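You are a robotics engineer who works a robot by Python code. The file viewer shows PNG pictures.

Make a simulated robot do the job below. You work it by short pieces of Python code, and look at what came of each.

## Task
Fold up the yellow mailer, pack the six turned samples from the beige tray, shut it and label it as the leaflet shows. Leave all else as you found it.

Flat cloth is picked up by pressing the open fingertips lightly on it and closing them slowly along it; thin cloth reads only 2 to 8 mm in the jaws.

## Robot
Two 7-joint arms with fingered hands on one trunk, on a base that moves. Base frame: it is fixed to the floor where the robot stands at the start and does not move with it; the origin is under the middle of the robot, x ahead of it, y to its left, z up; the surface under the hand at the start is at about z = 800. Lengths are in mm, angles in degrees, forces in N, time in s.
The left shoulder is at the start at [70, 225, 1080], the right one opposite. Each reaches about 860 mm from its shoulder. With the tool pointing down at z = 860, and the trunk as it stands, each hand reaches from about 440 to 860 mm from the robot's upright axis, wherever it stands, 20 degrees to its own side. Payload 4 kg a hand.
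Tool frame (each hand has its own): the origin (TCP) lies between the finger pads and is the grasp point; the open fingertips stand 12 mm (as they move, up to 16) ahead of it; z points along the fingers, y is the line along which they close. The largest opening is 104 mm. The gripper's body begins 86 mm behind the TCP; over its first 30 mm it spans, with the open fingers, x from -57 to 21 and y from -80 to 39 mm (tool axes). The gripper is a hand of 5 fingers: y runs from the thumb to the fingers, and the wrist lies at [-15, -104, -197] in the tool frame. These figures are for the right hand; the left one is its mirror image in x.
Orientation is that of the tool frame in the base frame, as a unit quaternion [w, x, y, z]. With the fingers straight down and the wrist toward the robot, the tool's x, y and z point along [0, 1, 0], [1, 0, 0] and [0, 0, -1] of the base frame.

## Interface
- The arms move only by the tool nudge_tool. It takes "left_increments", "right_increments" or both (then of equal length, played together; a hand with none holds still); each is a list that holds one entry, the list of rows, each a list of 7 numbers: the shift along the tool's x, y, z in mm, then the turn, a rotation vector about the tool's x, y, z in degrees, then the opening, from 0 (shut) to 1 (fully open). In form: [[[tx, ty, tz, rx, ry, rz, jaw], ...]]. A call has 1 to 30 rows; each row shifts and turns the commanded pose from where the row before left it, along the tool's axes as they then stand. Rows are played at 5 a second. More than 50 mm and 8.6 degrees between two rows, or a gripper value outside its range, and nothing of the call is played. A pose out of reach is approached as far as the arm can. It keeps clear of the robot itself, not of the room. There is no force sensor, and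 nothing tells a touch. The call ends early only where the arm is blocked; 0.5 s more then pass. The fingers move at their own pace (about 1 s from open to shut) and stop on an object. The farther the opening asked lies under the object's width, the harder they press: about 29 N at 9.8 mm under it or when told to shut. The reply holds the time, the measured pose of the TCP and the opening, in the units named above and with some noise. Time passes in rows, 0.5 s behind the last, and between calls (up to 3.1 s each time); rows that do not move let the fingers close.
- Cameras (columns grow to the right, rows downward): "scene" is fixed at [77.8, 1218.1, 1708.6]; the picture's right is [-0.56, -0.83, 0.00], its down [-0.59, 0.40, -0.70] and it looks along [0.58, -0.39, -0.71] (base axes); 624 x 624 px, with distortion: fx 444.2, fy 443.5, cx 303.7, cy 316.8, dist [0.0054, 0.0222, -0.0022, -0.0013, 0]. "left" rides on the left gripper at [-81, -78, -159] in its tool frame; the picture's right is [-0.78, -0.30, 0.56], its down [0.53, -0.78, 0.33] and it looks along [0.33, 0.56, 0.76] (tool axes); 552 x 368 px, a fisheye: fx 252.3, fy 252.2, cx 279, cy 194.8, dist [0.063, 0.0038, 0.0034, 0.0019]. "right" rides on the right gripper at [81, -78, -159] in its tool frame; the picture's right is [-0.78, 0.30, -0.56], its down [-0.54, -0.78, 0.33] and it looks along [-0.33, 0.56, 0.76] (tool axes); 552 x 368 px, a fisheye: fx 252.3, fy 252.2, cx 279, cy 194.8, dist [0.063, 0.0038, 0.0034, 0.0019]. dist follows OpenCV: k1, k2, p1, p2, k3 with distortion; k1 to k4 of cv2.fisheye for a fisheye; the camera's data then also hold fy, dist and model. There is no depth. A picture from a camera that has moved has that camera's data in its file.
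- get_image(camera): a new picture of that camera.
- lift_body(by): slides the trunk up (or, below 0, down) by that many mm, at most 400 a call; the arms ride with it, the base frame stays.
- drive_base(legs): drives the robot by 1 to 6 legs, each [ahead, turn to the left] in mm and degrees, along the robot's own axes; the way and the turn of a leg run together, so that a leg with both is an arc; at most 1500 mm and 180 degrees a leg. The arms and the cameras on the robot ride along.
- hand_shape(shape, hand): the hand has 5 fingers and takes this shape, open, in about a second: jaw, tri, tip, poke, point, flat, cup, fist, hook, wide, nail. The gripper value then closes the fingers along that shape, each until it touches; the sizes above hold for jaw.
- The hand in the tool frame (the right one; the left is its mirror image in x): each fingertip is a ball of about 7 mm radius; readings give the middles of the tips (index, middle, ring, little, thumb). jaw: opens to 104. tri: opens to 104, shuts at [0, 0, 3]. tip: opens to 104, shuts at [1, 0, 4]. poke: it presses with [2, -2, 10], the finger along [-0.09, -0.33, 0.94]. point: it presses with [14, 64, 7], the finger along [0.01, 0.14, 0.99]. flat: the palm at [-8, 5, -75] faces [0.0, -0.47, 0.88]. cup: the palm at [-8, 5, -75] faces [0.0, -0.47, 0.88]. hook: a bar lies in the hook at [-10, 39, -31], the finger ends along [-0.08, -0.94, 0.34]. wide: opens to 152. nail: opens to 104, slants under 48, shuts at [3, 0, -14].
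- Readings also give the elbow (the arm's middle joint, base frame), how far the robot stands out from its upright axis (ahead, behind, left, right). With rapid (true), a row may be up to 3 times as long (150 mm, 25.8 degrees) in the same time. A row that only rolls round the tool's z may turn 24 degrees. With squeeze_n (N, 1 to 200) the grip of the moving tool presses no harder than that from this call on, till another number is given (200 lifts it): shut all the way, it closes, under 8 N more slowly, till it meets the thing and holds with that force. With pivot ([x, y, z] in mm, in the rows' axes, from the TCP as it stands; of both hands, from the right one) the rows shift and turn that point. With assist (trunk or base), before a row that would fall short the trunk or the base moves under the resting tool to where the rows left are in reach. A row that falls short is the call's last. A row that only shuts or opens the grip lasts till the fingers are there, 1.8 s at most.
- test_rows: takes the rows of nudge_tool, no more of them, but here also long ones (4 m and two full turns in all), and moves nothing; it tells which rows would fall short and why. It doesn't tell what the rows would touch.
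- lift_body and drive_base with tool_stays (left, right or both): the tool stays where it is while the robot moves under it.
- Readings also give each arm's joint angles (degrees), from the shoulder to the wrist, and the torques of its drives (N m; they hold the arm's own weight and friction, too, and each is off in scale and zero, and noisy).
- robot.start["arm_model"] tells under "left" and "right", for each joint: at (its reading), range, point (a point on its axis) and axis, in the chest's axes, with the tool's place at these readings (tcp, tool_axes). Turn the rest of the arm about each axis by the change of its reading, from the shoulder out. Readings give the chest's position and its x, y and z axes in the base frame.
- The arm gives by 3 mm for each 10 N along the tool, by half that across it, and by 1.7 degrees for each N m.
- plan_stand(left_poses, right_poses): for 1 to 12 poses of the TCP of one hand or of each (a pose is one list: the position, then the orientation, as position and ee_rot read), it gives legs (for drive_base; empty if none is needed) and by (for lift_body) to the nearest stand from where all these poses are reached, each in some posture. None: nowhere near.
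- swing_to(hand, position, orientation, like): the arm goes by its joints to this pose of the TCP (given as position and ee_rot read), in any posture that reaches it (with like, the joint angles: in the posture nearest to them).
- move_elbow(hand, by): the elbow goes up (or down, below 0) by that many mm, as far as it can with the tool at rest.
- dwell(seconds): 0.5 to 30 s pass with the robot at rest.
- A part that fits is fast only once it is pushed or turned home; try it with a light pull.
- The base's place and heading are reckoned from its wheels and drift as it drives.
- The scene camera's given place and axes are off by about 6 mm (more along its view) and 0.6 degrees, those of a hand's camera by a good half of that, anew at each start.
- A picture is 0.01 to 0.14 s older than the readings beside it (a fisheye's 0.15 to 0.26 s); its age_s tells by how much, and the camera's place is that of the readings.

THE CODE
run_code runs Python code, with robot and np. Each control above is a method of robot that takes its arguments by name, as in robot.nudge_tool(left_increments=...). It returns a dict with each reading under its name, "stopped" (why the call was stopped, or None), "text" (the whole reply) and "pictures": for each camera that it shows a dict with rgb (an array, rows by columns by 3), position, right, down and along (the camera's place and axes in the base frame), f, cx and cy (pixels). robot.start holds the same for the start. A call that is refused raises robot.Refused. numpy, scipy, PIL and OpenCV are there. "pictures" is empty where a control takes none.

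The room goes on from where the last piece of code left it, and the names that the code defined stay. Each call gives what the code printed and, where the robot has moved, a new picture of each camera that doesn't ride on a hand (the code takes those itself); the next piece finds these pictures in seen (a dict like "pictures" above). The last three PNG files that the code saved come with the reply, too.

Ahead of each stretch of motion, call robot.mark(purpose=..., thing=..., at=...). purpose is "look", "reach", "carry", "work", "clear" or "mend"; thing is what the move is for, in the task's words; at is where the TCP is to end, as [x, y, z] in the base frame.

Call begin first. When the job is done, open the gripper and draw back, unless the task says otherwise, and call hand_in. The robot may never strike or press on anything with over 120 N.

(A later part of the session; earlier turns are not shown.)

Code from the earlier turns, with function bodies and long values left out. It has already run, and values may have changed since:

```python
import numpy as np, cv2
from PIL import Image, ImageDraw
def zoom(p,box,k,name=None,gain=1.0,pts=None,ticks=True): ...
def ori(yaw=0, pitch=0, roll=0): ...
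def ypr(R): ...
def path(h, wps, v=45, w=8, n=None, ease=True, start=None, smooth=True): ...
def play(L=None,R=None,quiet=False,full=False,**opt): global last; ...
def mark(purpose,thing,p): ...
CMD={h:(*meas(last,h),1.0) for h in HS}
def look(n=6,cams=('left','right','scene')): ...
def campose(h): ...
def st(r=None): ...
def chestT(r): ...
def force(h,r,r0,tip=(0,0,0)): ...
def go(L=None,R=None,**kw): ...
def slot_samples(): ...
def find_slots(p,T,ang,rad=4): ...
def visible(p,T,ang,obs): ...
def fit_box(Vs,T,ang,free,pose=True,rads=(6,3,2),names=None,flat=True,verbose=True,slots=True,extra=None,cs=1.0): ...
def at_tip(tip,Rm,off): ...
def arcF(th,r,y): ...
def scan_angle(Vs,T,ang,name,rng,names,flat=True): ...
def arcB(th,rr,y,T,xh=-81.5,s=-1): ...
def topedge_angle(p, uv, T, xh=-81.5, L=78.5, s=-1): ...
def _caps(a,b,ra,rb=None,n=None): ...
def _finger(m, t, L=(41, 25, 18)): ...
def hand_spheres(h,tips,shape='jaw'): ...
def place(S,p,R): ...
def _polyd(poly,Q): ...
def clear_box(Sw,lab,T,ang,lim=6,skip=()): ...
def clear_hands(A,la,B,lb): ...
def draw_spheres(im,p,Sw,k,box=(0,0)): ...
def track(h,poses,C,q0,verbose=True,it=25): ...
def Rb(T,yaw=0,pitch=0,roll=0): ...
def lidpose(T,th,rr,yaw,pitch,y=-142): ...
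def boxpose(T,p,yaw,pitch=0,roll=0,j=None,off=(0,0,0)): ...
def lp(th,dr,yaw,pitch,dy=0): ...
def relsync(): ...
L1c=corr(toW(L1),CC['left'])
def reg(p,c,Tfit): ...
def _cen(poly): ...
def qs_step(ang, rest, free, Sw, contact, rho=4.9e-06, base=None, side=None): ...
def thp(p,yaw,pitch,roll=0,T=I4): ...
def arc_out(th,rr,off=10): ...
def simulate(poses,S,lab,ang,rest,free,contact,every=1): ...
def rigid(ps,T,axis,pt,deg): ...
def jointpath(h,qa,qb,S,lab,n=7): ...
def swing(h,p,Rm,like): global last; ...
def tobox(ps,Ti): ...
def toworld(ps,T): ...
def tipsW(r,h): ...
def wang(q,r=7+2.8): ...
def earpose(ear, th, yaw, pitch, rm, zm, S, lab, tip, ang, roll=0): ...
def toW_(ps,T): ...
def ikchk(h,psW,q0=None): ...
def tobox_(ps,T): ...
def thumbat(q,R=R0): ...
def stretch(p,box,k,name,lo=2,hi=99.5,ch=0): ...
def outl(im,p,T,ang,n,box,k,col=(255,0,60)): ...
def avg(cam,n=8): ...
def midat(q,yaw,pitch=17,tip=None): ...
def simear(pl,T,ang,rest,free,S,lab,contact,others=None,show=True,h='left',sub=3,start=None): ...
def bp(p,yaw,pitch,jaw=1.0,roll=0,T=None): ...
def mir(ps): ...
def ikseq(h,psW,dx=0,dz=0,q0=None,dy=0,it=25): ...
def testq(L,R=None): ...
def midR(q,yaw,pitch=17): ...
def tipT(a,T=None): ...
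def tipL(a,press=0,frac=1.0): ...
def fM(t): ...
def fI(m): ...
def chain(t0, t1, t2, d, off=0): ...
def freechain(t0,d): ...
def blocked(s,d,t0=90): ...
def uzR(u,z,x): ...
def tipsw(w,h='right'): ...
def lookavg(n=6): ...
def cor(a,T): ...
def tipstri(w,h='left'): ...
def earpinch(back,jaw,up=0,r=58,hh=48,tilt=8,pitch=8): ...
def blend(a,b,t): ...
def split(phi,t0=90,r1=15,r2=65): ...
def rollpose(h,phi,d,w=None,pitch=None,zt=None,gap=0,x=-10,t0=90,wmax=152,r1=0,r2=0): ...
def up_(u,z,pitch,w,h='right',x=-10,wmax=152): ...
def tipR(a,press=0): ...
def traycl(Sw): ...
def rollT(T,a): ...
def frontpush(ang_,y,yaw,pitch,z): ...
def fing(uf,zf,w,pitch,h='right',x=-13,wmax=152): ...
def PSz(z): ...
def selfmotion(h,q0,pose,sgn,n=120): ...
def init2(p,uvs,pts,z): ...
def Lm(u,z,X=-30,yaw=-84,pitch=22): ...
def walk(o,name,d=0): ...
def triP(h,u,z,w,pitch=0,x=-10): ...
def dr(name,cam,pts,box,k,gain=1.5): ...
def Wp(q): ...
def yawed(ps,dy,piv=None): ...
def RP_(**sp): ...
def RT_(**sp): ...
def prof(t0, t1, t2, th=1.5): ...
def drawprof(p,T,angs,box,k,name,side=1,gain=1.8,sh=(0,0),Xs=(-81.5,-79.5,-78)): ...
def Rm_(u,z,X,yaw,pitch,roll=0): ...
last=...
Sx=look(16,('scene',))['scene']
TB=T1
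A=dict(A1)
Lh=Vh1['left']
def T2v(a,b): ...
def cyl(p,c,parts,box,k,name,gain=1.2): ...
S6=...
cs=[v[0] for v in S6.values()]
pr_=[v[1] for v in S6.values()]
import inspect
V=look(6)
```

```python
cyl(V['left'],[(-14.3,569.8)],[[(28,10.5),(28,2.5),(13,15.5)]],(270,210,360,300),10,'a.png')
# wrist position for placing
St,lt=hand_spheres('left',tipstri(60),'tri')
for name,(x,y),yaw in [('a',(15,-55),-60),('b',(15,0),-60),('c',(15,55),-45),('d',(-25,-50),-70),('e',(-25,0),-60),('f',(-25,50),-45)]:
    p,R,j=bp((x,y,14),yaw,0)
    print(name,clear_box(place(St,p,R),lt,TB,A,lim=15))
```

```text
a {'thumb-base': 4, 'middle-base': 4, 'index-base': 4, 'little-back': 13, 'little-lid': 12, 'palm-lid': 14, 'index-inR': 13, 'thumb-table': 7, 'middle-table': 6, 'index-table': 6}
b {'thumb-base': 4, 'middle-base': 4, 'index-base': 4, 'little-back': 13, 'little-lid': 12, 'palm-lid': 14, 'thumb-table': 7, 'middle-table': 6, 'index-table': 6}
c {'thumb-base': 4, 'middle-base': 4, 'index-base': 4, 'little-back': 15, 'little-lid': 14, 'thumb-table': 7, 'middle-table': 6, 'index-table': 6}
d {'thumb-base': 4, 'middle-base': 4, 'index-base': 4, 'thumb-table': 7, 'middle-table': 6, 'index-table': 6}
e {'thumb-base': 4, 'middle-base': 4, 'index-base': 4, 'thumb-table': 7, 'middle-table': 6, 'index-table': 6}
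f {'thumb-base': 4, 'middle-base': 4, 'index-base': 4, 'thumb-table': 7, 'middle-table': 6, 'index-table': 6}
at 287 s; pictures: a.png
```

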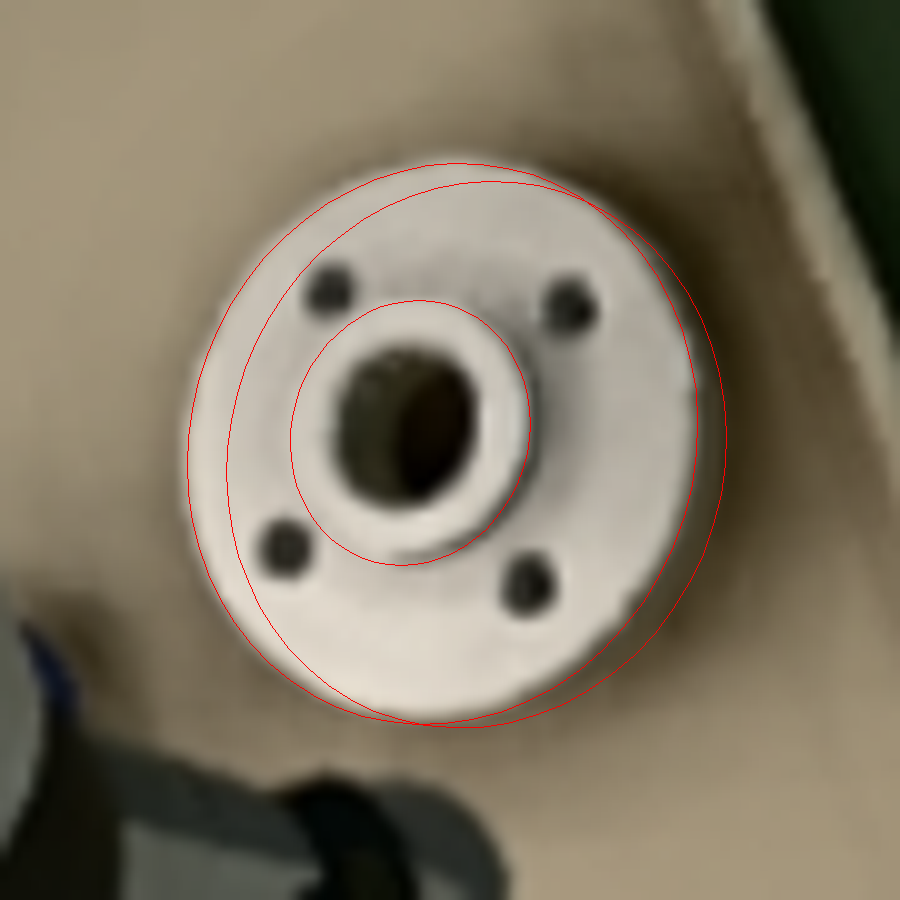

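```python
from scipy.optimize import differential_evolution
RAD=dict(silver=28,blue=16.5,gold=19.5,black=23,white=22,copper=21)
HT=dict(silver=15.5,blue=17,gold=16,black=19,white=17,copper=16)
order=['silver','blue','gold','black','white','copper']
HSP={k:hand_spheres('left',tipstri(2*RAD[k]+8),'tri')[0] for k in order}
def wallcl(S):
    x,y,z,r=S.T
    d=[np.hypot(np.maximum(x+78,0),np.maximum(z-80,0))-r, (76-x)-r, np.hypot(np.maximum(121-np.abs(y),0),np.maximum(z-80,0))-r]
    return min(v.min() for v in d)
def cost(v,verbose=False):
    v=v.reshape(6,3); m=[]
    for i,k in enumerate(order):
        x,y,yaw=v[i]; S=place(HSP[k],np.array([x,y,14.]),ori(yaw,0,0)); r=RAD[k]
        a=[wallcl(S)-4,(x-r+52)+7,(98-abs(y)-r)+7]
        for j in range(i):
            dd=np.hypot(np.maximum(np.hypot(S[:,0]-v[j,0],S[:,1]-v[j,1])-RAD[order[j]],0),np.maximum(S[:,2]-HT[order[j]],0))-S[:,3]
            a+= [dd.min(), np.hypot(x-v[j,0],y-v[j,1])-r-RAD[order[j]]]
        m.append(min(a))
        if verbose: print(k,np.round(v[i]),np.round(a,1))
    m=np.array(m); return -m.min()-0.05*np.minimum(m,12).mean()+0.0002*((v[:,2]+45)**2).mean()
import time; t0=time.time()
res=differential_evolution(cost,[(-35,40),(-75,75),(-75,-20)]*6,popsize=8,maxiter=120,seed=1,tol=1e-4,polish=False,mutation=(0.4,0.8),recombination=0.85)
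print(time.time()-t0,res.fun); cost(res.x,True)
```

```text
19.802539825439453 -5.240426243840877
silver [  9.  72. -44.] [ 5.2 39.9  5.2]
blue [  8. -25. -27.] [12.4 50.3 63.7 49.4 52.1]
gold [ 14.  17. -29.] [ 5.  53.8 68.   9.8  7.1 11.8  6.8]
black [-31.  32. -75.] [23.5  5.  50.  14.3  5.4  5.  29.2  5.   5.1]
white [ 14. -71. -30.] [ 5.  50.7 11.9 87.6 93.  13.7  8.1 50.3 47.1 54.  67.3]
copper [-33. -60. -75.] [ 5.2  5.  24.2 73.4 89.1 25.7 16.2 44.2 50.1 27.9 47.8  5.   5. ]
at 287 s; pictures: none, as the robot has not moved
```

```python
rng=np.random.default_rng(0); best=res.x.copy(); bc=cost(best); t0=time.time()
while time.time()-t0<25:
    v=best+rng.normal(size=18)*rng.choice([0.3,1,3])*(rng.random(18)<0.4)
    v[2::3]=np.clip(v[2::3],-75,-20); c=cost(v)
    if c<bc: best,bc=v,c
print(bc); cost(best,True)
PL={k:np.round(best.reshape(6,3)[i]) for i,k in enumerate(order)}
for k in order:
    x,y,yaw=PL[k]; print(k,ikseq('left',[bp((x,y,130),yaw,0),bp((x,y,14),yaw,0)],it=60))
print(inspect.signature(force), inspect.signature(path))
```

```text
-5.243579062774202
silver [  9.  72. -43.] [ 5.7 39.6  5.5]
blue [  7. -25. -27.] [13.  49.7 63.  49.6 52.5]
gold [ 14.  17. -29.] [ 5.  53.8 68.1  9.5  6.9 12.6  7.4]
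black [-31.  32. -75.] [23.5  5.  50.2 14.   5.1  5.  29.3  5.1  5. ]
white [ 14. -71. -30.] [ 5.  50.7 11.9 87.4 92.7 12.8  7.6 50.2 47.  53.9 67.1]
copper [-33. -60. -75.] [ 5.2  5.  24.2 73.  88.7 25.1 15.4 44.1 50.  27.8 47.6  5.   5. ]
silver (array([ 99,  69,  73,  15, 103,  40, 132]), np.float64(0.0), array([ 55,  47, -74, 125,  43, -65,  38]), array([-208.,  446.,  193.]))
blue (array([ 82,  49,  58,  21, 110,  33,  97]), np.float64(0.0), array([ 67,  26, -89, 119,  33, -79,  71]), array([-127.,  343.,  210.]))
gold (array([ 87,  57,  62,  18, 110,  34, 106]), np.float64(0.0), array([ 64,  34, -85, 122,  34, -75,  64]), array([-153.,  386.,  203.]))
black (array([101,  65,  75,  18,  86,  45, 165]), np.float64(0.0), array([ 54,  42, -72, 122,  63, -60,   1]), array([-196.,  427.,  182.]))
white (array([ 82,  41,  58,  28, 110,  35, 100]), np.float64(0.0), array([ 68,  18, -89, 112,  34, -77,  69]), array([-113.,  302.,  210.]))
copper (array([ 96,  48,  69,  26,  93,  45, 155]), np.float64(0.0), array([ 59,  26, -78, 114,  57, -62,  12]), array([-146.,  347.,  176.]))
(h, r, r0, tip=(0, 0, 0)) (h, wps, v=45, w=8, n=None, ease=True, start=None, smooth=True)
at 287 s; pictures: none, as the robot has not moved
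```

```python
def show(P):
    for p,R,j in P: print(np.round(p,1),np.round(ypr(R),1),round(j,2))
def wp(x,y,z,yaw,pitch=0,jaw=1.0,roll=0): return (np.array([x,y,z],float),ori(yaw,pitch,roll),jaw)
lfree=last
L=path('left',[wp(-14,569.8,42,5,0,0.70),wp(-14,569.8,14.5,5,0,0.68)],v=22)
show(L)
mark('reach','silver flange sample',(-14,569.8,14.5))
if testq(L):
    r=play(L); st(); print(force('left',last,lfree))
    V=look(4,('left',)); zoom(V['left'],(230,170,400,320),6,'a.png',1.2)
```

```text
[-18.7 562.2  74.8] [ 5. -0.  0.] 0.72
[-16.2 566.2  63.4] [ 5. -0.  0.] 0.71
[-14.2 569.5  48. ] [ 5. -0.  0.] 0.7
[-14.  569.8  32.2] [ 5. -0.  0.] 0.69
[-14.  569.8  20.2] [ 5. -0.  0.] 0.68
[-14.  569.8  14.5] [ 5. -0.  0.] 0.68
OK
t=288.6 stopped=None
 l p=[-13.8 570.9  15.7] dev=[0.2 1.1 1.2] ypr=[ 4.8 -0.  -0.2] dang=0.2 w=69.7 el=[-397.  551.  350.] q=[ 12.  96. -39.  92.  91. -26.   7.]
 r p=[ -90.9 -263.6  114.7] dev=[-0.9 -1.6 -0.3] ypr=[70.  14.9  0.2] dang=0.2 w=95.9 el=[-400. -555.  283.] q=[  6.  83. -11. 121. 120. -52. -53.]
  l cmd [-14.  569.8  14.5] cam dev [ 0.1 -0.1  0.8] rot [-0.1 -0.  -0.2] meas dev [0.2 1.1 1.2] w 69.7 idx [-8.2, 41.6, 3.9] th [1.0, -42.9, 3.2] tq [6.51, 16.24, 6.32, -0.24, -0.04, 0.64, 0.12]
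  r cmd [ -90. -262.  115.] cam dev [-1.  -1.3 -0.1] rot [-0.1  0.1 -0. ] meas dev [-0.9 -1.6 -0.3] w 95.9 idx [11.4, 95.7, -24.2] th [40.7, 56.3, -46.3] tq [4.07, 14.44, 7.07, 0.34, 0.44, 0.39, 0.05]
[-0.3  0.1  2.2]
at 289 s; pictures: scene, a.png
```

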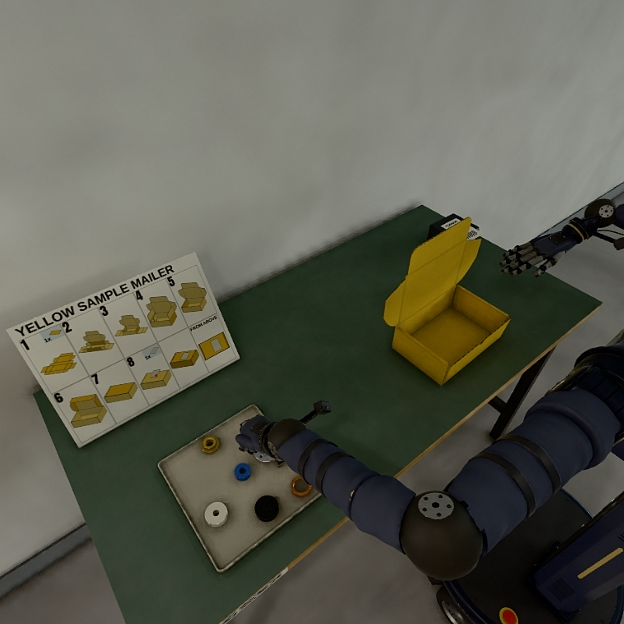

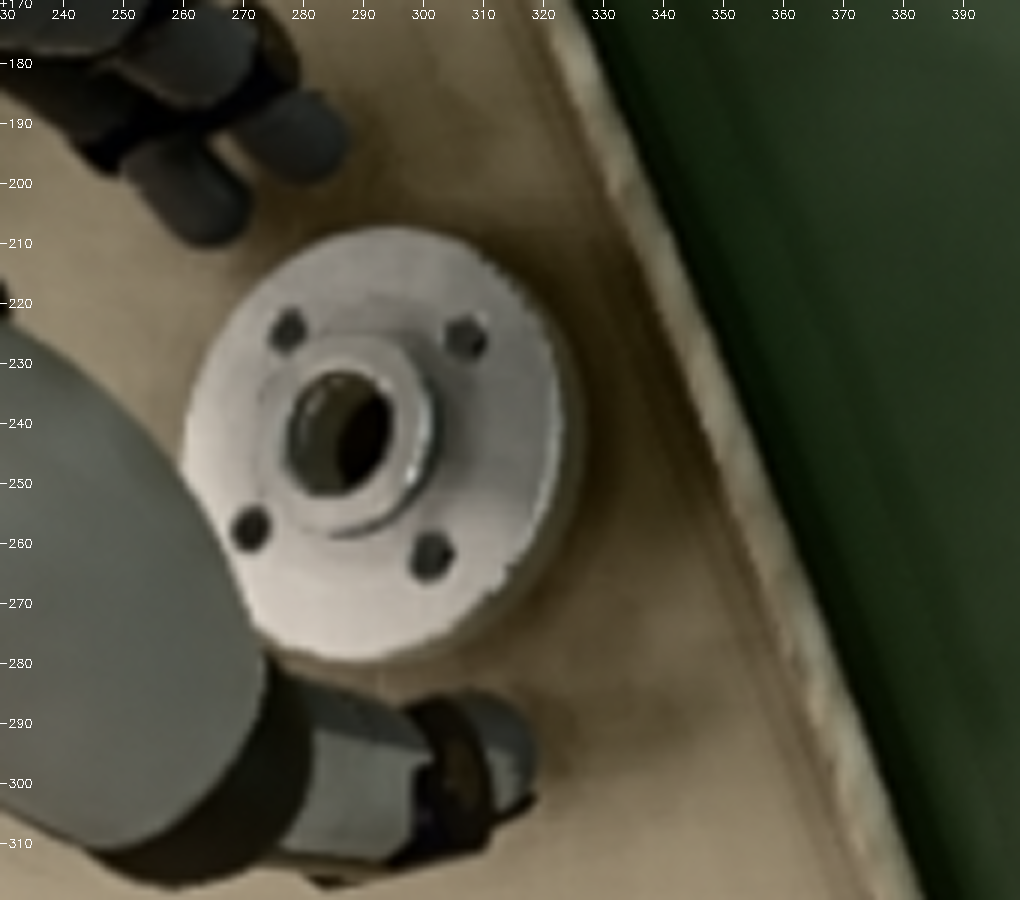

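```python
L=[wp(-14,569.8,13,5,0,0.62),wp(-14,569.8,13,5,0,0.3)]
r=play(L,squeeze_n=15); print(last['left_gripper_width'],last['left_fingertips'],force('left',last,lfree))
V=look(4,('left',)); zoom(V['left'],(230,170,400,320),6,'a.png',1.2)
```

```text
t=289.7 stopped=None
 l p=[-13.8 570.5  15.3] dev=[0.2 0.7 2.3] ypr=[ 4.8 -0.  -0.2] dang=0.2 w=50.1 el=[-398.  552.  350.] q=[ 12.  96. -39.  92.  91. -26.   7.]
 r p=[ -91.  -263.8  114.6] dev=[-1.  -1.8 -0.4] ypr=[70.  14.9  0.2] dang=0.2 w=95.9 el=[-400. -555.  283.] q=[  6.  83. -11. 121. 120. -52. -53.]
50.1 [[-8.8, 33.2, 4.2], [8.8, 33.2, 2.9], [25.7, -6.7, -62.0], [35.6, -8.0, -68.3], [-0.1, -30.9, 2.8]] [0.8 0.5 2.9]
at 290 s; pictures: scene, a.png
```

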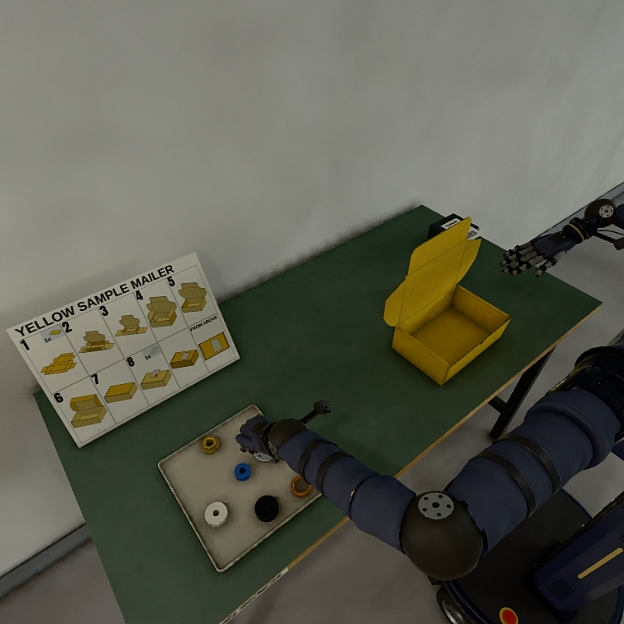

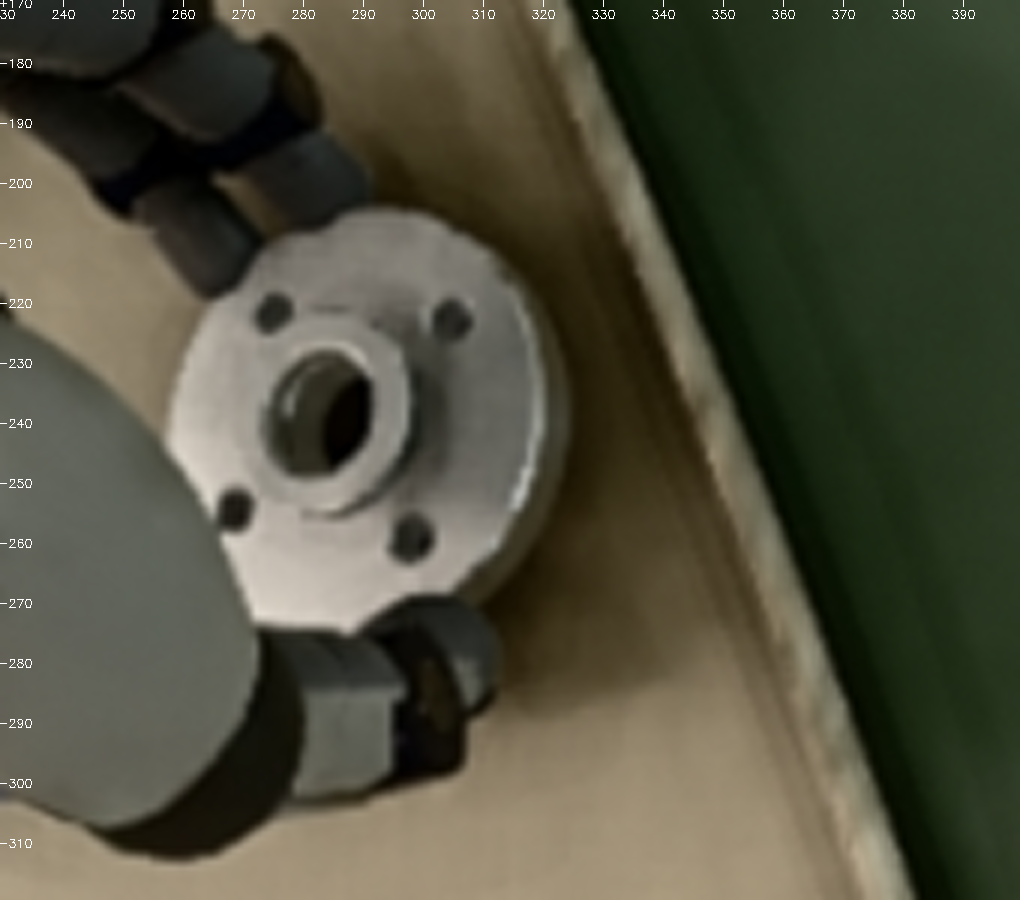

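```python
x,y,yaw=PL['silver']; tgt=bp((x,y,15),yaw,0,0.3)
mark('carry','silver flange sample',tgt[0])
L=path('left',[wp(-14,569,40,5,0,0.3),wp(-17,540,85,1,0,0.3)],v=25)
if testq(L):
    r=play(L); print(last['left_gripper_width'],last['left_fingertips'])
    V=look(3,('left',)); zoom(V['left'],(230,170,400,320),6,'a.png',1.2)
```

```text
OK
t=291.3 stopped=None
 l p=[-17.2 541.5  85.3] dev=[-0.2  1.5  0.3] ypr=[ 1.2 -0.1 -0.1] dang=0.2 w=49.1 el=[-410.  543.  396.] q=[ 16. 104. -37. 100.  97. -30.   6.]
 r p=[ -90.8 -263.5  114.7] dev=[-0.8 -1.5 -0.3] ypr=[70.  14.9  0.2] dang=0.2 w=95.9 el=[-400. -555.  283.] q=[  6.  83. -11. 121. 120. -52. -53.]
49.1 [[-8.8, 33.2, 4.2], [8.8, 33.2, 2.9], [25.8, -4.6, -66.0], [36.4, -5.1, -71.4], [-0.1, -30.9, 2.8]]
at 291 s; pictures: scene, a.png
```

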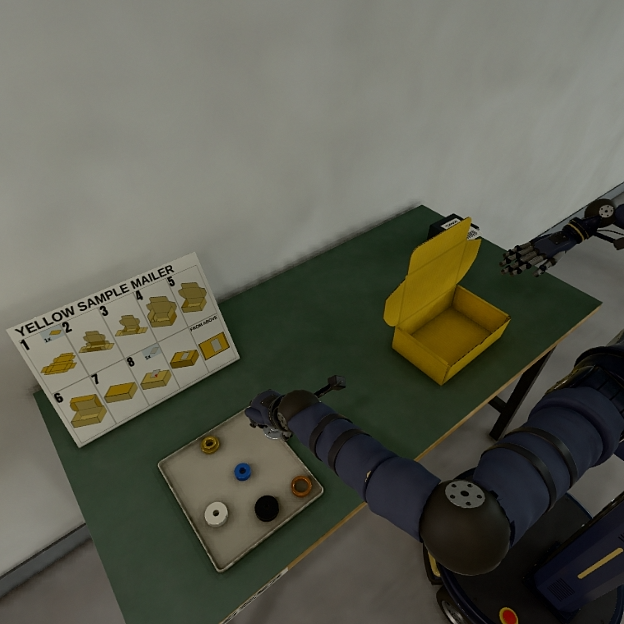

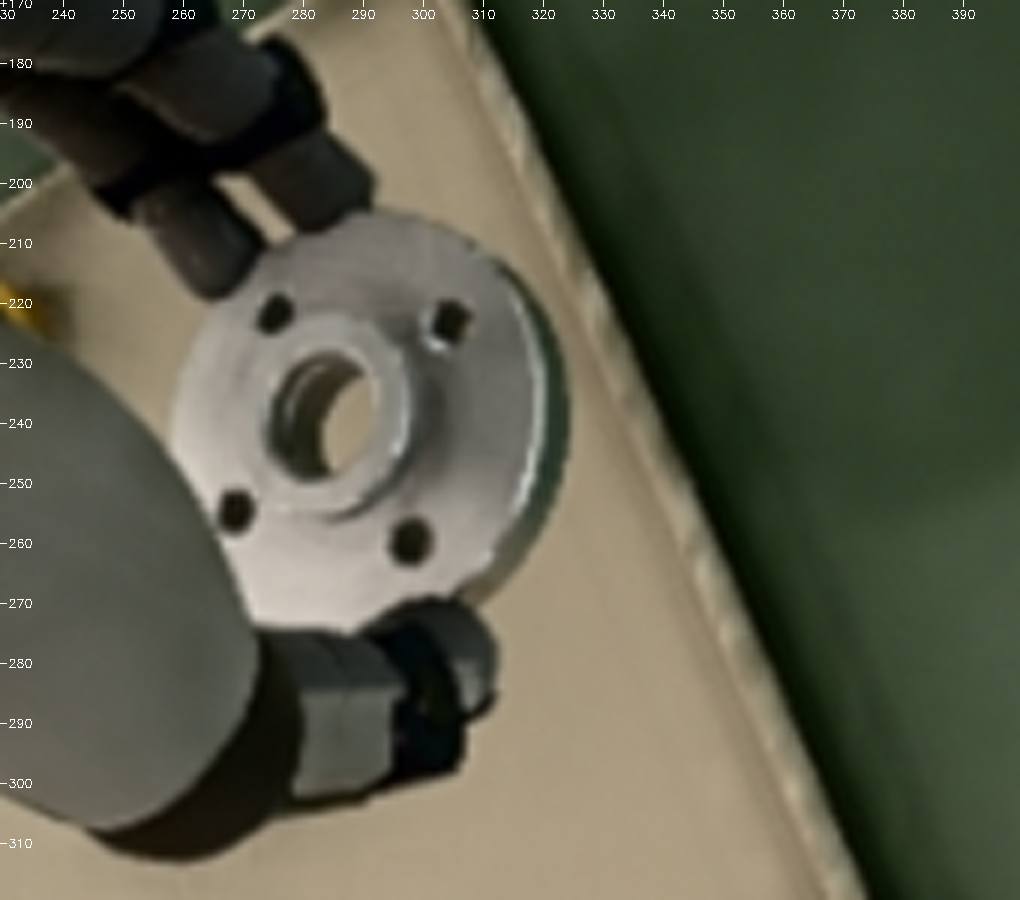

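```python
def chk(P,h='left',shape='tri',lim=10,S0=None,ang=None):
    out={}
    for p,R,j in P:
        S,l=S0 if S0 is not None else hand_spheres(h,tipstri(max(j*104,HELD),h),shape)
        for k,v in clear_box(place(S,p,R),l,TB,A if ang is None else ang,lim=lim).items():
            if not k.endswith('-table') and not k.endswith('-base'): out[k]=min(out.get(k,99),v)
    return out
def carry_path(name,jaw,zs=13.5):
    x,y,yaw=PL[name]; p0,R0,_=CMD['left']; y0=ypr(R0)[0]
    top=bp((x,y,100),yaw,0,jaw); mid=bp((x-8,y+(190-y)*0.55,128),yaw+ (y0-yaw)*0.12,0,jaw); far=bp((-10,330,125),yaw+(y0-yaw)*0.55,0,jaw)
    return [far,mid,top,bp((x,y,50),yaw,0,jaw),bp((x,y,zs),yaw,0,jaw)]
HELD=50
L=path('left',carry_path('silver',0.3),v=42); show(L); print(chk(L)); print(ikseq('left',L))
```

```text
[-22.6 526.8  88.9] [-0.1 -0.   0. ] 0.3
[-33.8 498.4  97. ] [-2.6 -0.   0. ] 0.3
[-46.8 460.3 107. ] [-5.9 -0.   0. ] 0.3
[-57.2 421.8 115.5] [-9.1 -0.   0. ] 0.3
[-64.5 383.1 121.9] [-12.4  -0.    0. ] 0.3
[-68.1 344.  125.8] [-15.7  -0.    0. ] 0.3
[-68.  304.4 127.2] [-19.4  -0.    0. ] 0.3
[-65.6 263.9 128.1] [-23.3  -0.    0. ] 0.3
[-61.7 223.  128.8] [-27.3  -0.    0. ] 0.3
[-57.  182.5 129.3] [-31.2  -0.    0. ] 0.3
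[-52.2 143.2 129.5] [-35.1  -0.    0. ] 0.3
[-45.8  98.6 121.9] [-38.3  -0.    0. ] 0.3
[-41.2  71.3 100.4] [-41.2  -0.    0. ] 0.3
[-41.2  71.3  59.8] [-41.2  -0.    0. ] 0.3
[-41.2  71.3  29.1] [-41.2  -0.    0. ] 0.3
[-41.2  71.3  15. ] [-41.2  -0.    0. ] 0.3
{'little-inL': 8}
(array([ 86,  39,  72,   7,  69,  38, 132]), np.float64(0.0), array([ 56,  47, -75, 125,  43, -64,  38]), array([-206.,  446.,  197.]))
at 291 s; pictures: none, as the robot has not moved
```

```python
def carry_path(name,jaw,zs=12.3,v=42):
    x,y,yaw=PL[name]; p0,R0,_=CMD['left']; y0=ypr(R0)[0]
    top=bp((x,y,100),yaw,0,jaw); mid=bp((x-4,y+(190-y)*0.55,126),yaw+ (y0-yaw)*0.12,0,jaw); far=bp((8,330,118),yaw+(y0-yaw)*0.55,0,jaw)
    return path('left',[far,mid,top,bp((x,y,50),yaw,0,jaw),bp((x,y,zs+5),yaw,0,jaw)],v=v)+[bp((x,y,zs),yaw,0,jaw)]
L=carry_path('silver',0.3); print(chk(L)); print(ikseq('left',L))
if testq(L):
    r=play(L); print(last['left_gripper_width'],last['left_fingertips'])
    V=look(3,('left',)); zoom(V['left'],(130,70,500,368),3,'a.png',1.3)
```

```text
{'little-inL': 8}
(array([ 86,  41,  72,   9,  70,  39, 132]), np.float64(0.0), array([ 55,  47, -74, 125,  43, -64,  38]), array([-207.,  446.,  194.]))
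OK
t=296.2 stopped=None
 l p=[-41.8  72.   15.5] dev=[-0.6  0.7  1.7] ypr=[-41.    0.1   0.1] dang=0.2 w=49.0 el=[-244.  419.  118.] q=[ 36.  39. -51. 125.  40. -76.  24.]
 r p=[ -90.8 -262.4  114.2] dev=[-0.8 -0.4 -0.8] ypr=[70.  14.9  0.2] dang=0.2 w=95.9 el=[-405. -557.  287.] q=[  6.  83. -11. 121. 120. -51. -53.]
49.0 [[-8.8, 33.2, 4.2], [8.8, 33.2, 2.9], [25.8, -4.6, -66.0], [36.4, -5.1, -71.4], [-1.0, -30.8, 2.5]]
at 296 s; pictures: scene, a.png
```

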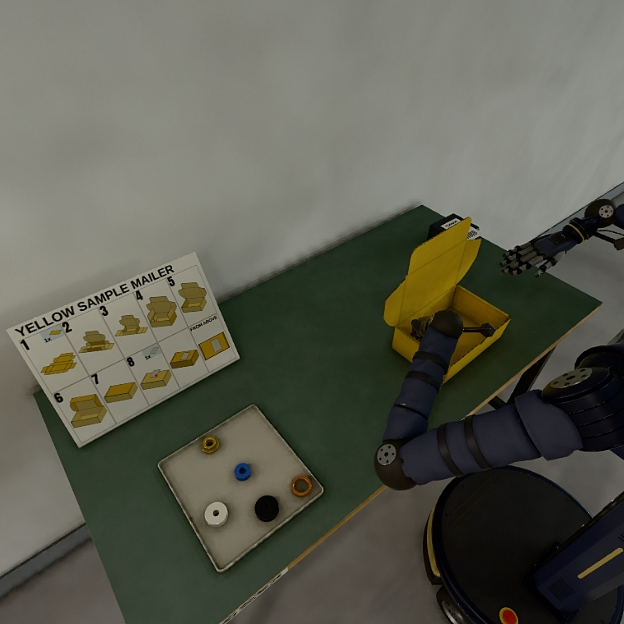

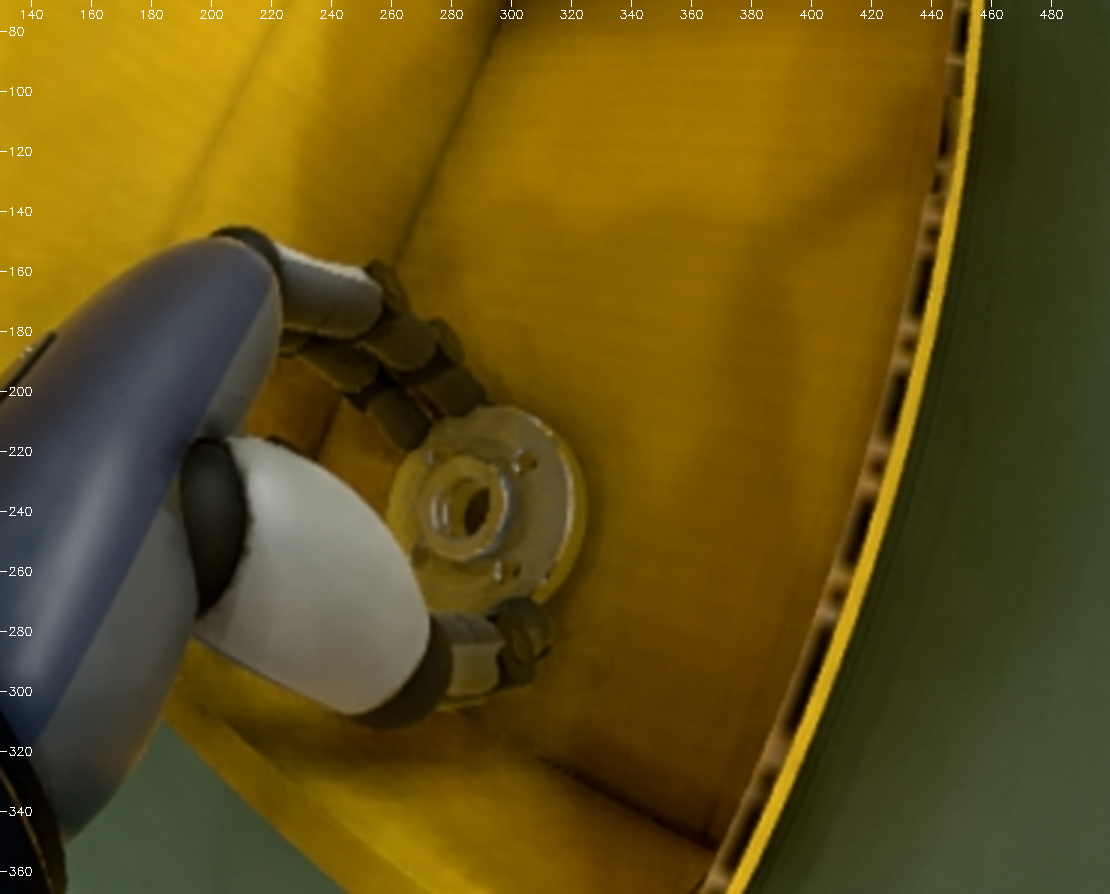

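```python
def release_rows(name,wopen,zs=12.3):
    x,y,yaw=PL[name]; return [bp((x,y,zs+0.5),yaw,0,wopen/104)]
def back_path(name,wopen,tgt,v=46):
    x,y,yaw=PL[name]; j=wopen/104; y1=ypr(tgt[1])[0]
    st0=bp((x,y,12.8),yaw,0,j)
    w=[bp((x,y,55),yaw,0,j),bp((x,y,100),yaw,0,j),bp((x-4,y+(190-y)*0.55,126),yaw+(y1-yaw)*0.1,0,j),bp((8,330,122),yaw+(y1-yaw)*0.42,0,(j+tgt[2])/2)]
    pm=tgt[0]*0.75+w[-1][0]*0.25; pm[2]=95
    w+=[(pm,ori(yaw+(y1-yaw)*0.88,0,0),tgt[2]),tgt]
    return path('left',w,v=v,start=st0)
mark('clear','silver flange sample',bp((9,72,100),0,0)[0])
r=play(release_rows('silver',62),quiet=True); print(last['left_gripper_width'])
HELD=0
tgt=wp(-25,637.4,52,12,0,48/104)
L=back_path('silver',62,tgt); print(chk(L)); print(ikseq('left',L)); print(len(L))
mark('reach','blue sample',(-25,637.4,16))
if testq(L):
    r=play(L)
    V=look(4,('left','scene')); cyl(V['left'],[(-25,637.4)],[[(16.5,17),(16.5,4)]],(230,170,400,320),6,'a.png')
    zoom(V['scene'],(360,200,540,400),5,'b.png',1.4)
```

```text
61.8
{}
(array([104,  45,  80,   9,  68,  38, 134]), np.float64(0.0), array([ 47,  96, -67,  84,  96, -34,   1]), array([-415.,  551.,  346.]))
17
OK
t=301.4 stopped=None
 l p=[-27.5 637.   54.8] dev=[-2.5 -0.4  2.8] ypr=[12.2  0.1 -0.1] dang=0.2 w=48.5 el=[-411.  549.  372.] q=[ 22.  99. -47.  85. 102. -30.  -0.]
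 r p=[ -91.  -262.2  114.3] dev=[-1.  -0.2 -0.7] ypr=[70.  14.9  0.2] dang=0.2 w=95.9 el=[-405. -557.  287.] q=[  6.  83. -11. 121. 120. -51. -53.]
at 301 s; pictures: scene, a.png, b.png
```

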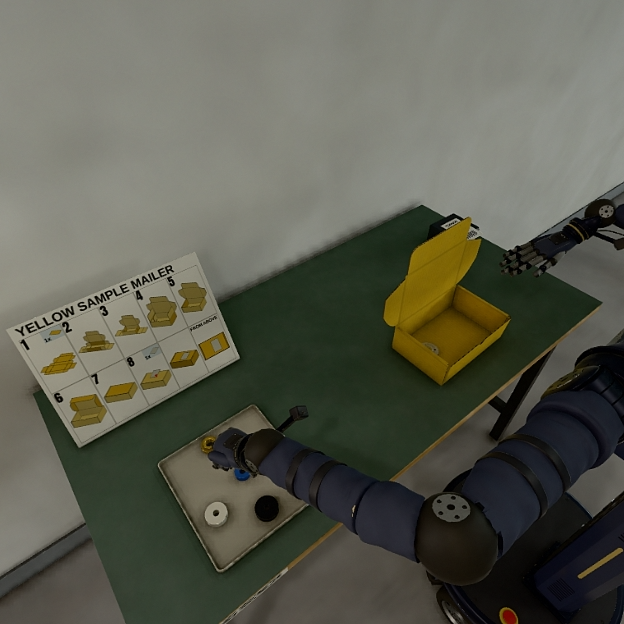

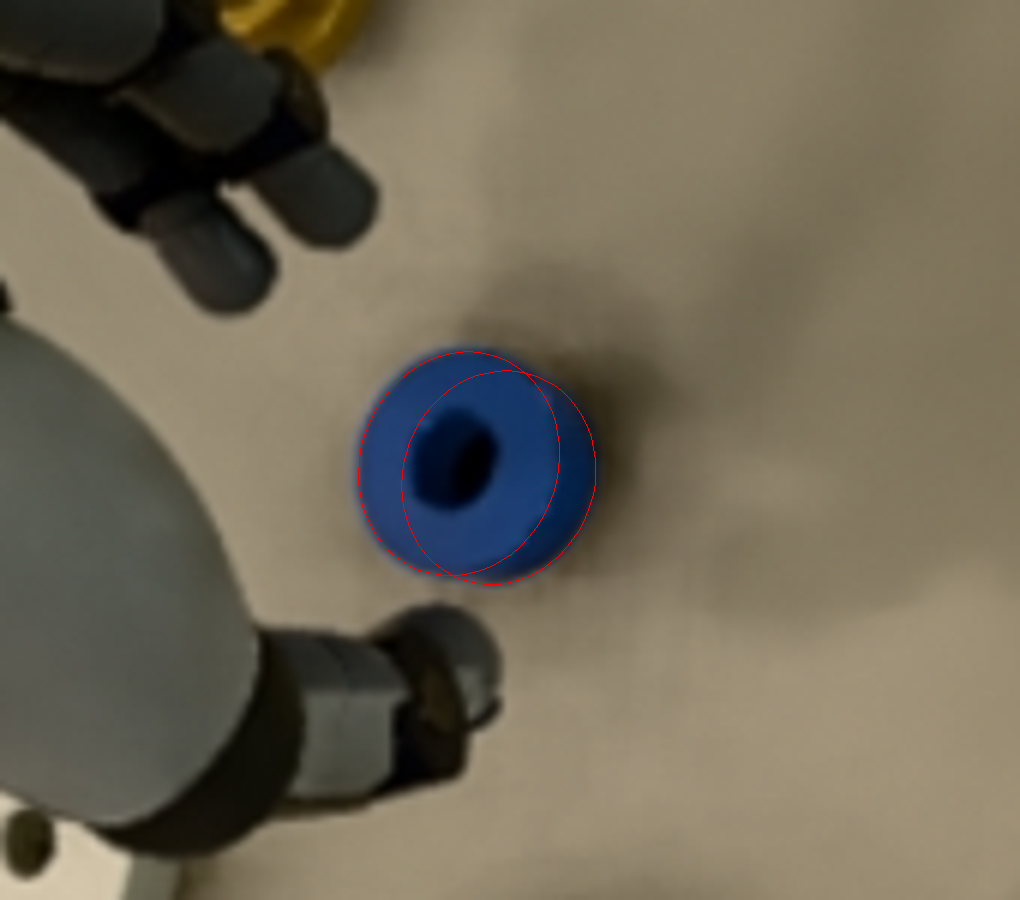

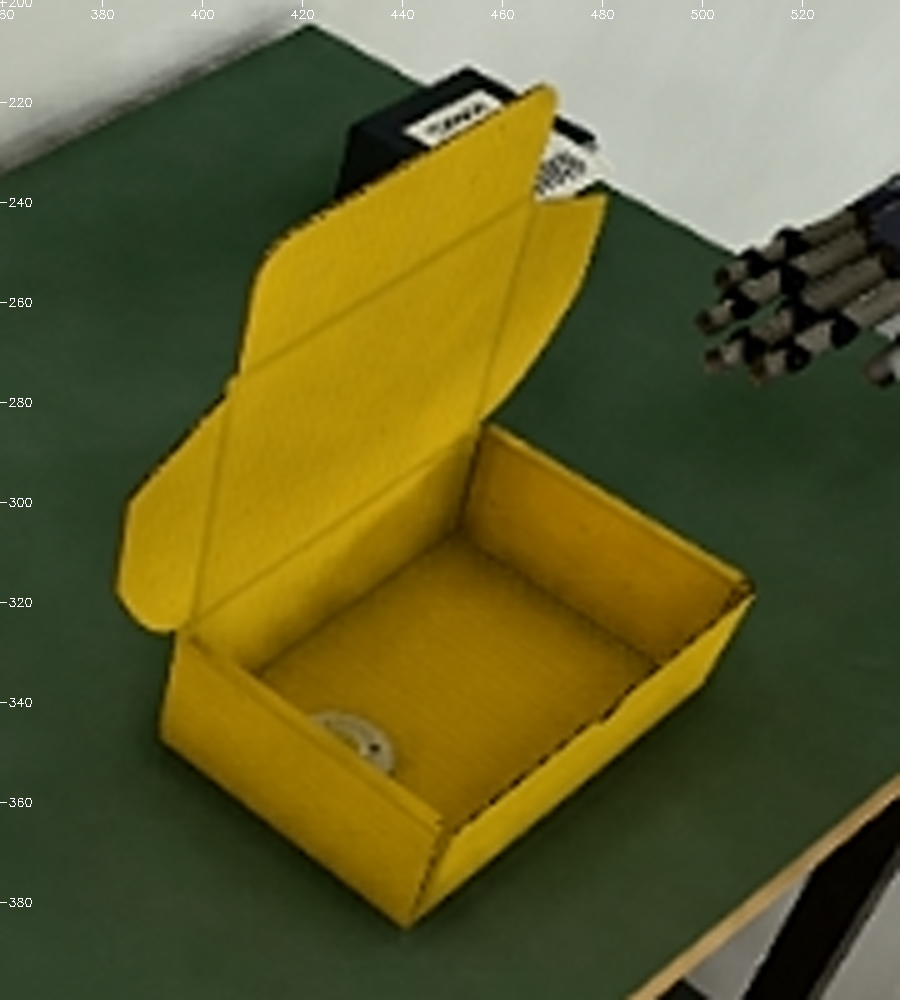

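```python
def pick(x,y,yaw,wopen,z=14.2,sq=15,jc=0.1):
    j=wopen/104
    L=path('left',[wp(x,y,32,yaw,0,j),wp(x,y,z,yaw,0,j)],v=18)+[wp(x,y,z,yaw,0,j),wp(x,y,z,yaw,0,jc)]
    r=play(L,squeeze_n=sq); print(last['left_gripper_width'],last['left_fingertips']); return last['left_gripper_width']
def carry_full(name,jaw,zs=12.3,v=42):
    x,y,yaw=PL[name]; p0,R0,_=CMD['left']; y0=ypr(R0)[0]
    top=bp((x,y,100),yaw,0,jaw); mid=bp((x-4,y+(190-y)*0.55,126),yaw+ (y0-yaw)*0.12,0,jaw); far=bp((8,330,118),yaw+(y0-yaw)*0.5,0,jaw)
    up=(p0+[0,-2,32],R0,jaw); pm=p0*0.8+far[0]*0.2; pm[2]=88; up2=(pm,ori(y0+(yaw-y0)*0.1,0,0),jaw)
    return path('left',[up,up2,far,mid,top,bp((x,y,50),yaw,0,jaw),bp((x,y,zs+5),yaw,0,jaw)],v=v)+[bp((x,y,zs),yaw,0,jaw)]
w=pick(-24,637.4,12,48)
HELD=w
L=carry_full('blue',0.1); print(chk(L),ikseq('left',L),len(L))
V=look(2,('left',)); zoom(V['left'],(230,170,400,320),5,'b.png',1.2)
if 24<w<36 and testq(L):
    mark('carry','blue sample',L[-1][0]); r=play(L); print(last['left_gripper_width'],last['left_fingertips'])
    V=look(3,('left',)); zoom(V['left'],(130,70,500,368),3,'a.png',1.3)
```

```text
t=303.4 stopped=None
 l p=[-26.2 637.3  17.6] dev=[-2.2 -0.1  3.4] ypr=[12.2 -0.1  0.1] dang=0.2 w=21.4 el=[-401.  550.  346.] q=[ 21.  95. -48.  82. 100. -27.  -0.]
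 r p=[ -91.1 -262.5  114.3] dev=[-1.1 -0.5 -0.7] ypr=[70.  14.9  0.2] dang=0.2 w=95.9 el=[-405. -557.  287.] q=[  6.  83. -11. 121. 120. -51. -53.]
21.4 [[-9.2, 19.1, 4.8], [9.1, 20.0, 5.7], [25.5, -7.2, -55.2], [36.3, -7.6, -61.8], [0.0, -24.0, 3.7]]
{} (array([84, 42, 54,  6, 64, 32, 96]), np.float64(0.0), array([ 67,  26, -89, 119,  33, -78,  71]), array([-130.,  343.,  211.])) 23
at 303 s; pictures: scene, b.png
```

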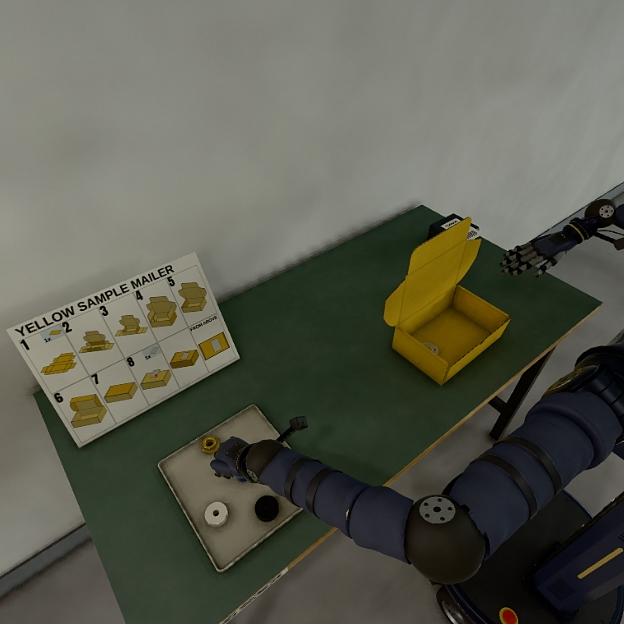

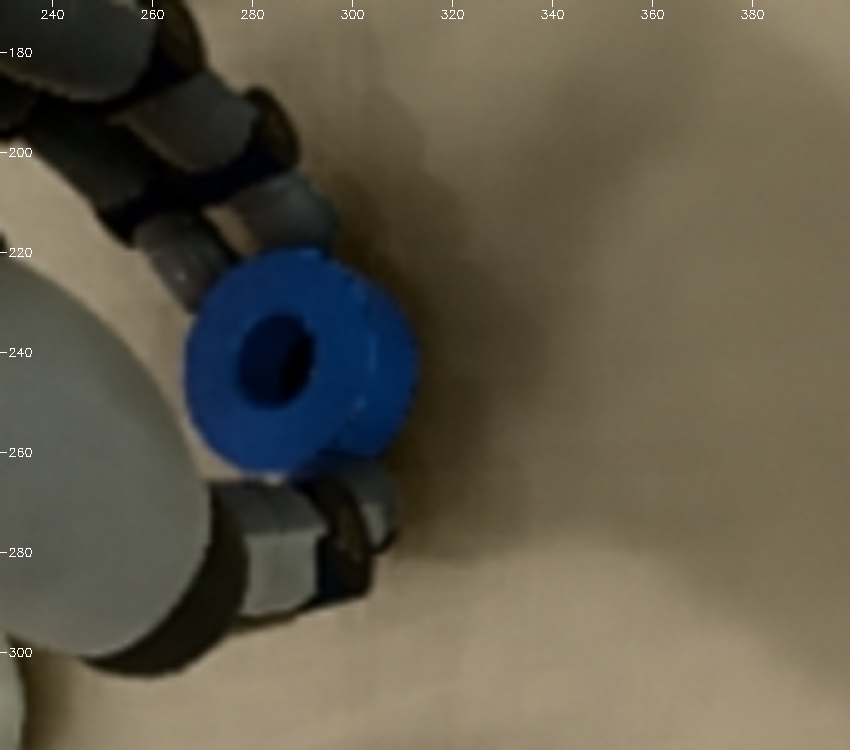

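```python
L=carry_full('blue',0.1,zs=13)
if testq(L):
    mark('carry','blue sample',L[-1][0]); r=play(L); print(last['left_gripper_width'],last['left_fingertips'])
    V=look(3,('left',)); zoom(V['left'],(130,70,500,368),3,'a.png',1.3)
```

```text
OK
t=308.3 stopped=None
 l p=[-39.4 -27.   17.5] dev=[ 0.7 -1.3  3. ] ypr=[-25.3  -0.   -0.3] dang=0.3 w=24.5 el=[-185.  319.  110.] q=[ 44.  21. -65. 119.  23. -90.  51.]
 r p=[ -90.8 -262.3  114.2] dev=[-0.8 -0.3 -0.8] ypr=[70.  14.9  0.2] dang=0.2 w=95.9 el=[-402. -554.  288.] q=[  6.  83. -11. 121. 120. -52. -53.]
24.5 [[-9.1, 17.0, 4.0], [9.3, 20.0, 3.0], [24.8, -4.1, -64.9], [37.1, -5.4, -70.8], [0.3, -22.1, 3.1]]
at 308 s; pictures: scene, a.png
```

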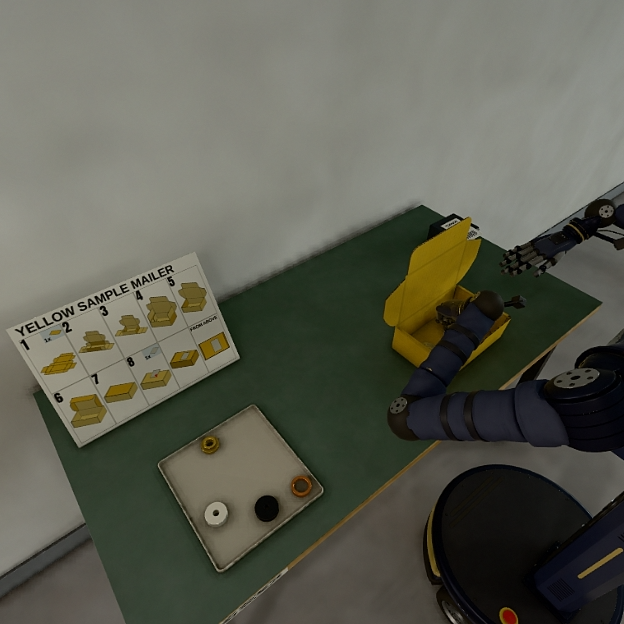

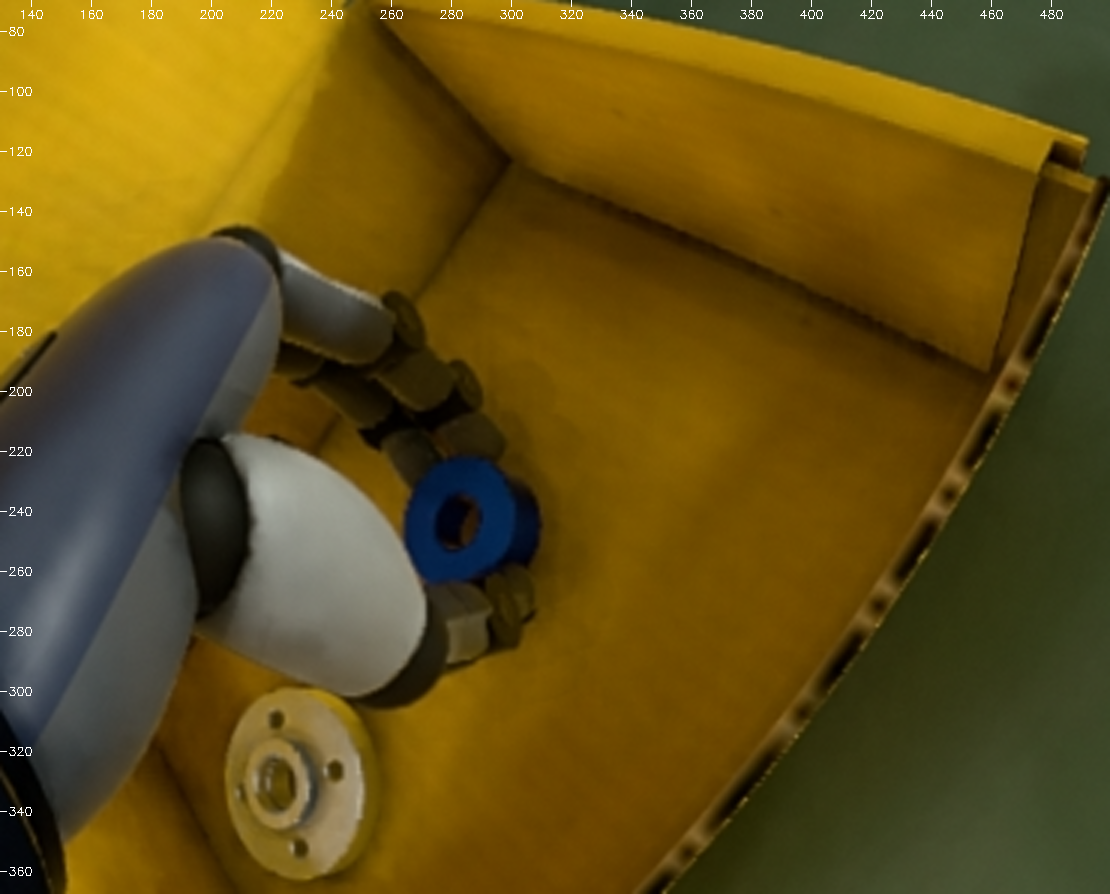

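```python
HELD=0
tgt=wp(74,661,55,82,0,52/104)
L=back_path('blue',40,tgt); print(chk(L)); print(ikseq('left',L+[wp(74,661,14,82)])); print(len(L))
if testq(L):
    mark('clear','blue sample',bp((7,-25,100),0,0)[0])
    r=play(release_rows('blue',40,zs=11.8),quiet=True); print(last['left_gripper_width'])
    L=back_path('blue',40,tgt)
    mark('reach','gold sample',(74,661,16))
    r=play(L)
    V=look(4,('left','scene')); cyl(V['left'],[(74.5,661)],[[(19.5,9),(19.5,4),(13,16)]],(230,170,400,320),6,'a.png')
    zoom(V['scene'],(360,200,540,400),5,'b.png',1.4)
```

```text
{}
(array([ 81,  46,  58,   4, 111,  27,  88]), np.float64(0.0), array([ 64,  63, -70,  57,  45, -74,  84]), array([-257.,  506.,  262.]))
22
OK
39.0
t=314.4 stopped=None
 l p=[ 73.7 659.4  55.8] dev=[-0.3 -1.6  0.8] ypr=[82.  -0.3 -0. ] dang=0.3 w=50.8 el=[-260.  497.  232.] q=[ 52.  60. -38.  61.  30. -86.  73.]
 r p=[ -90.6 -262.2  114.2] dev=[-0.6 -0.2 -0.8] ypr=[70.  14.9  0.2] dang=0.2 w=95.9 el=[-402. -559.  285.] q=[  6.  83. -11. 121. 121. -52. -53.]
at 314 s; pictures: scene, a.png, b.png
```

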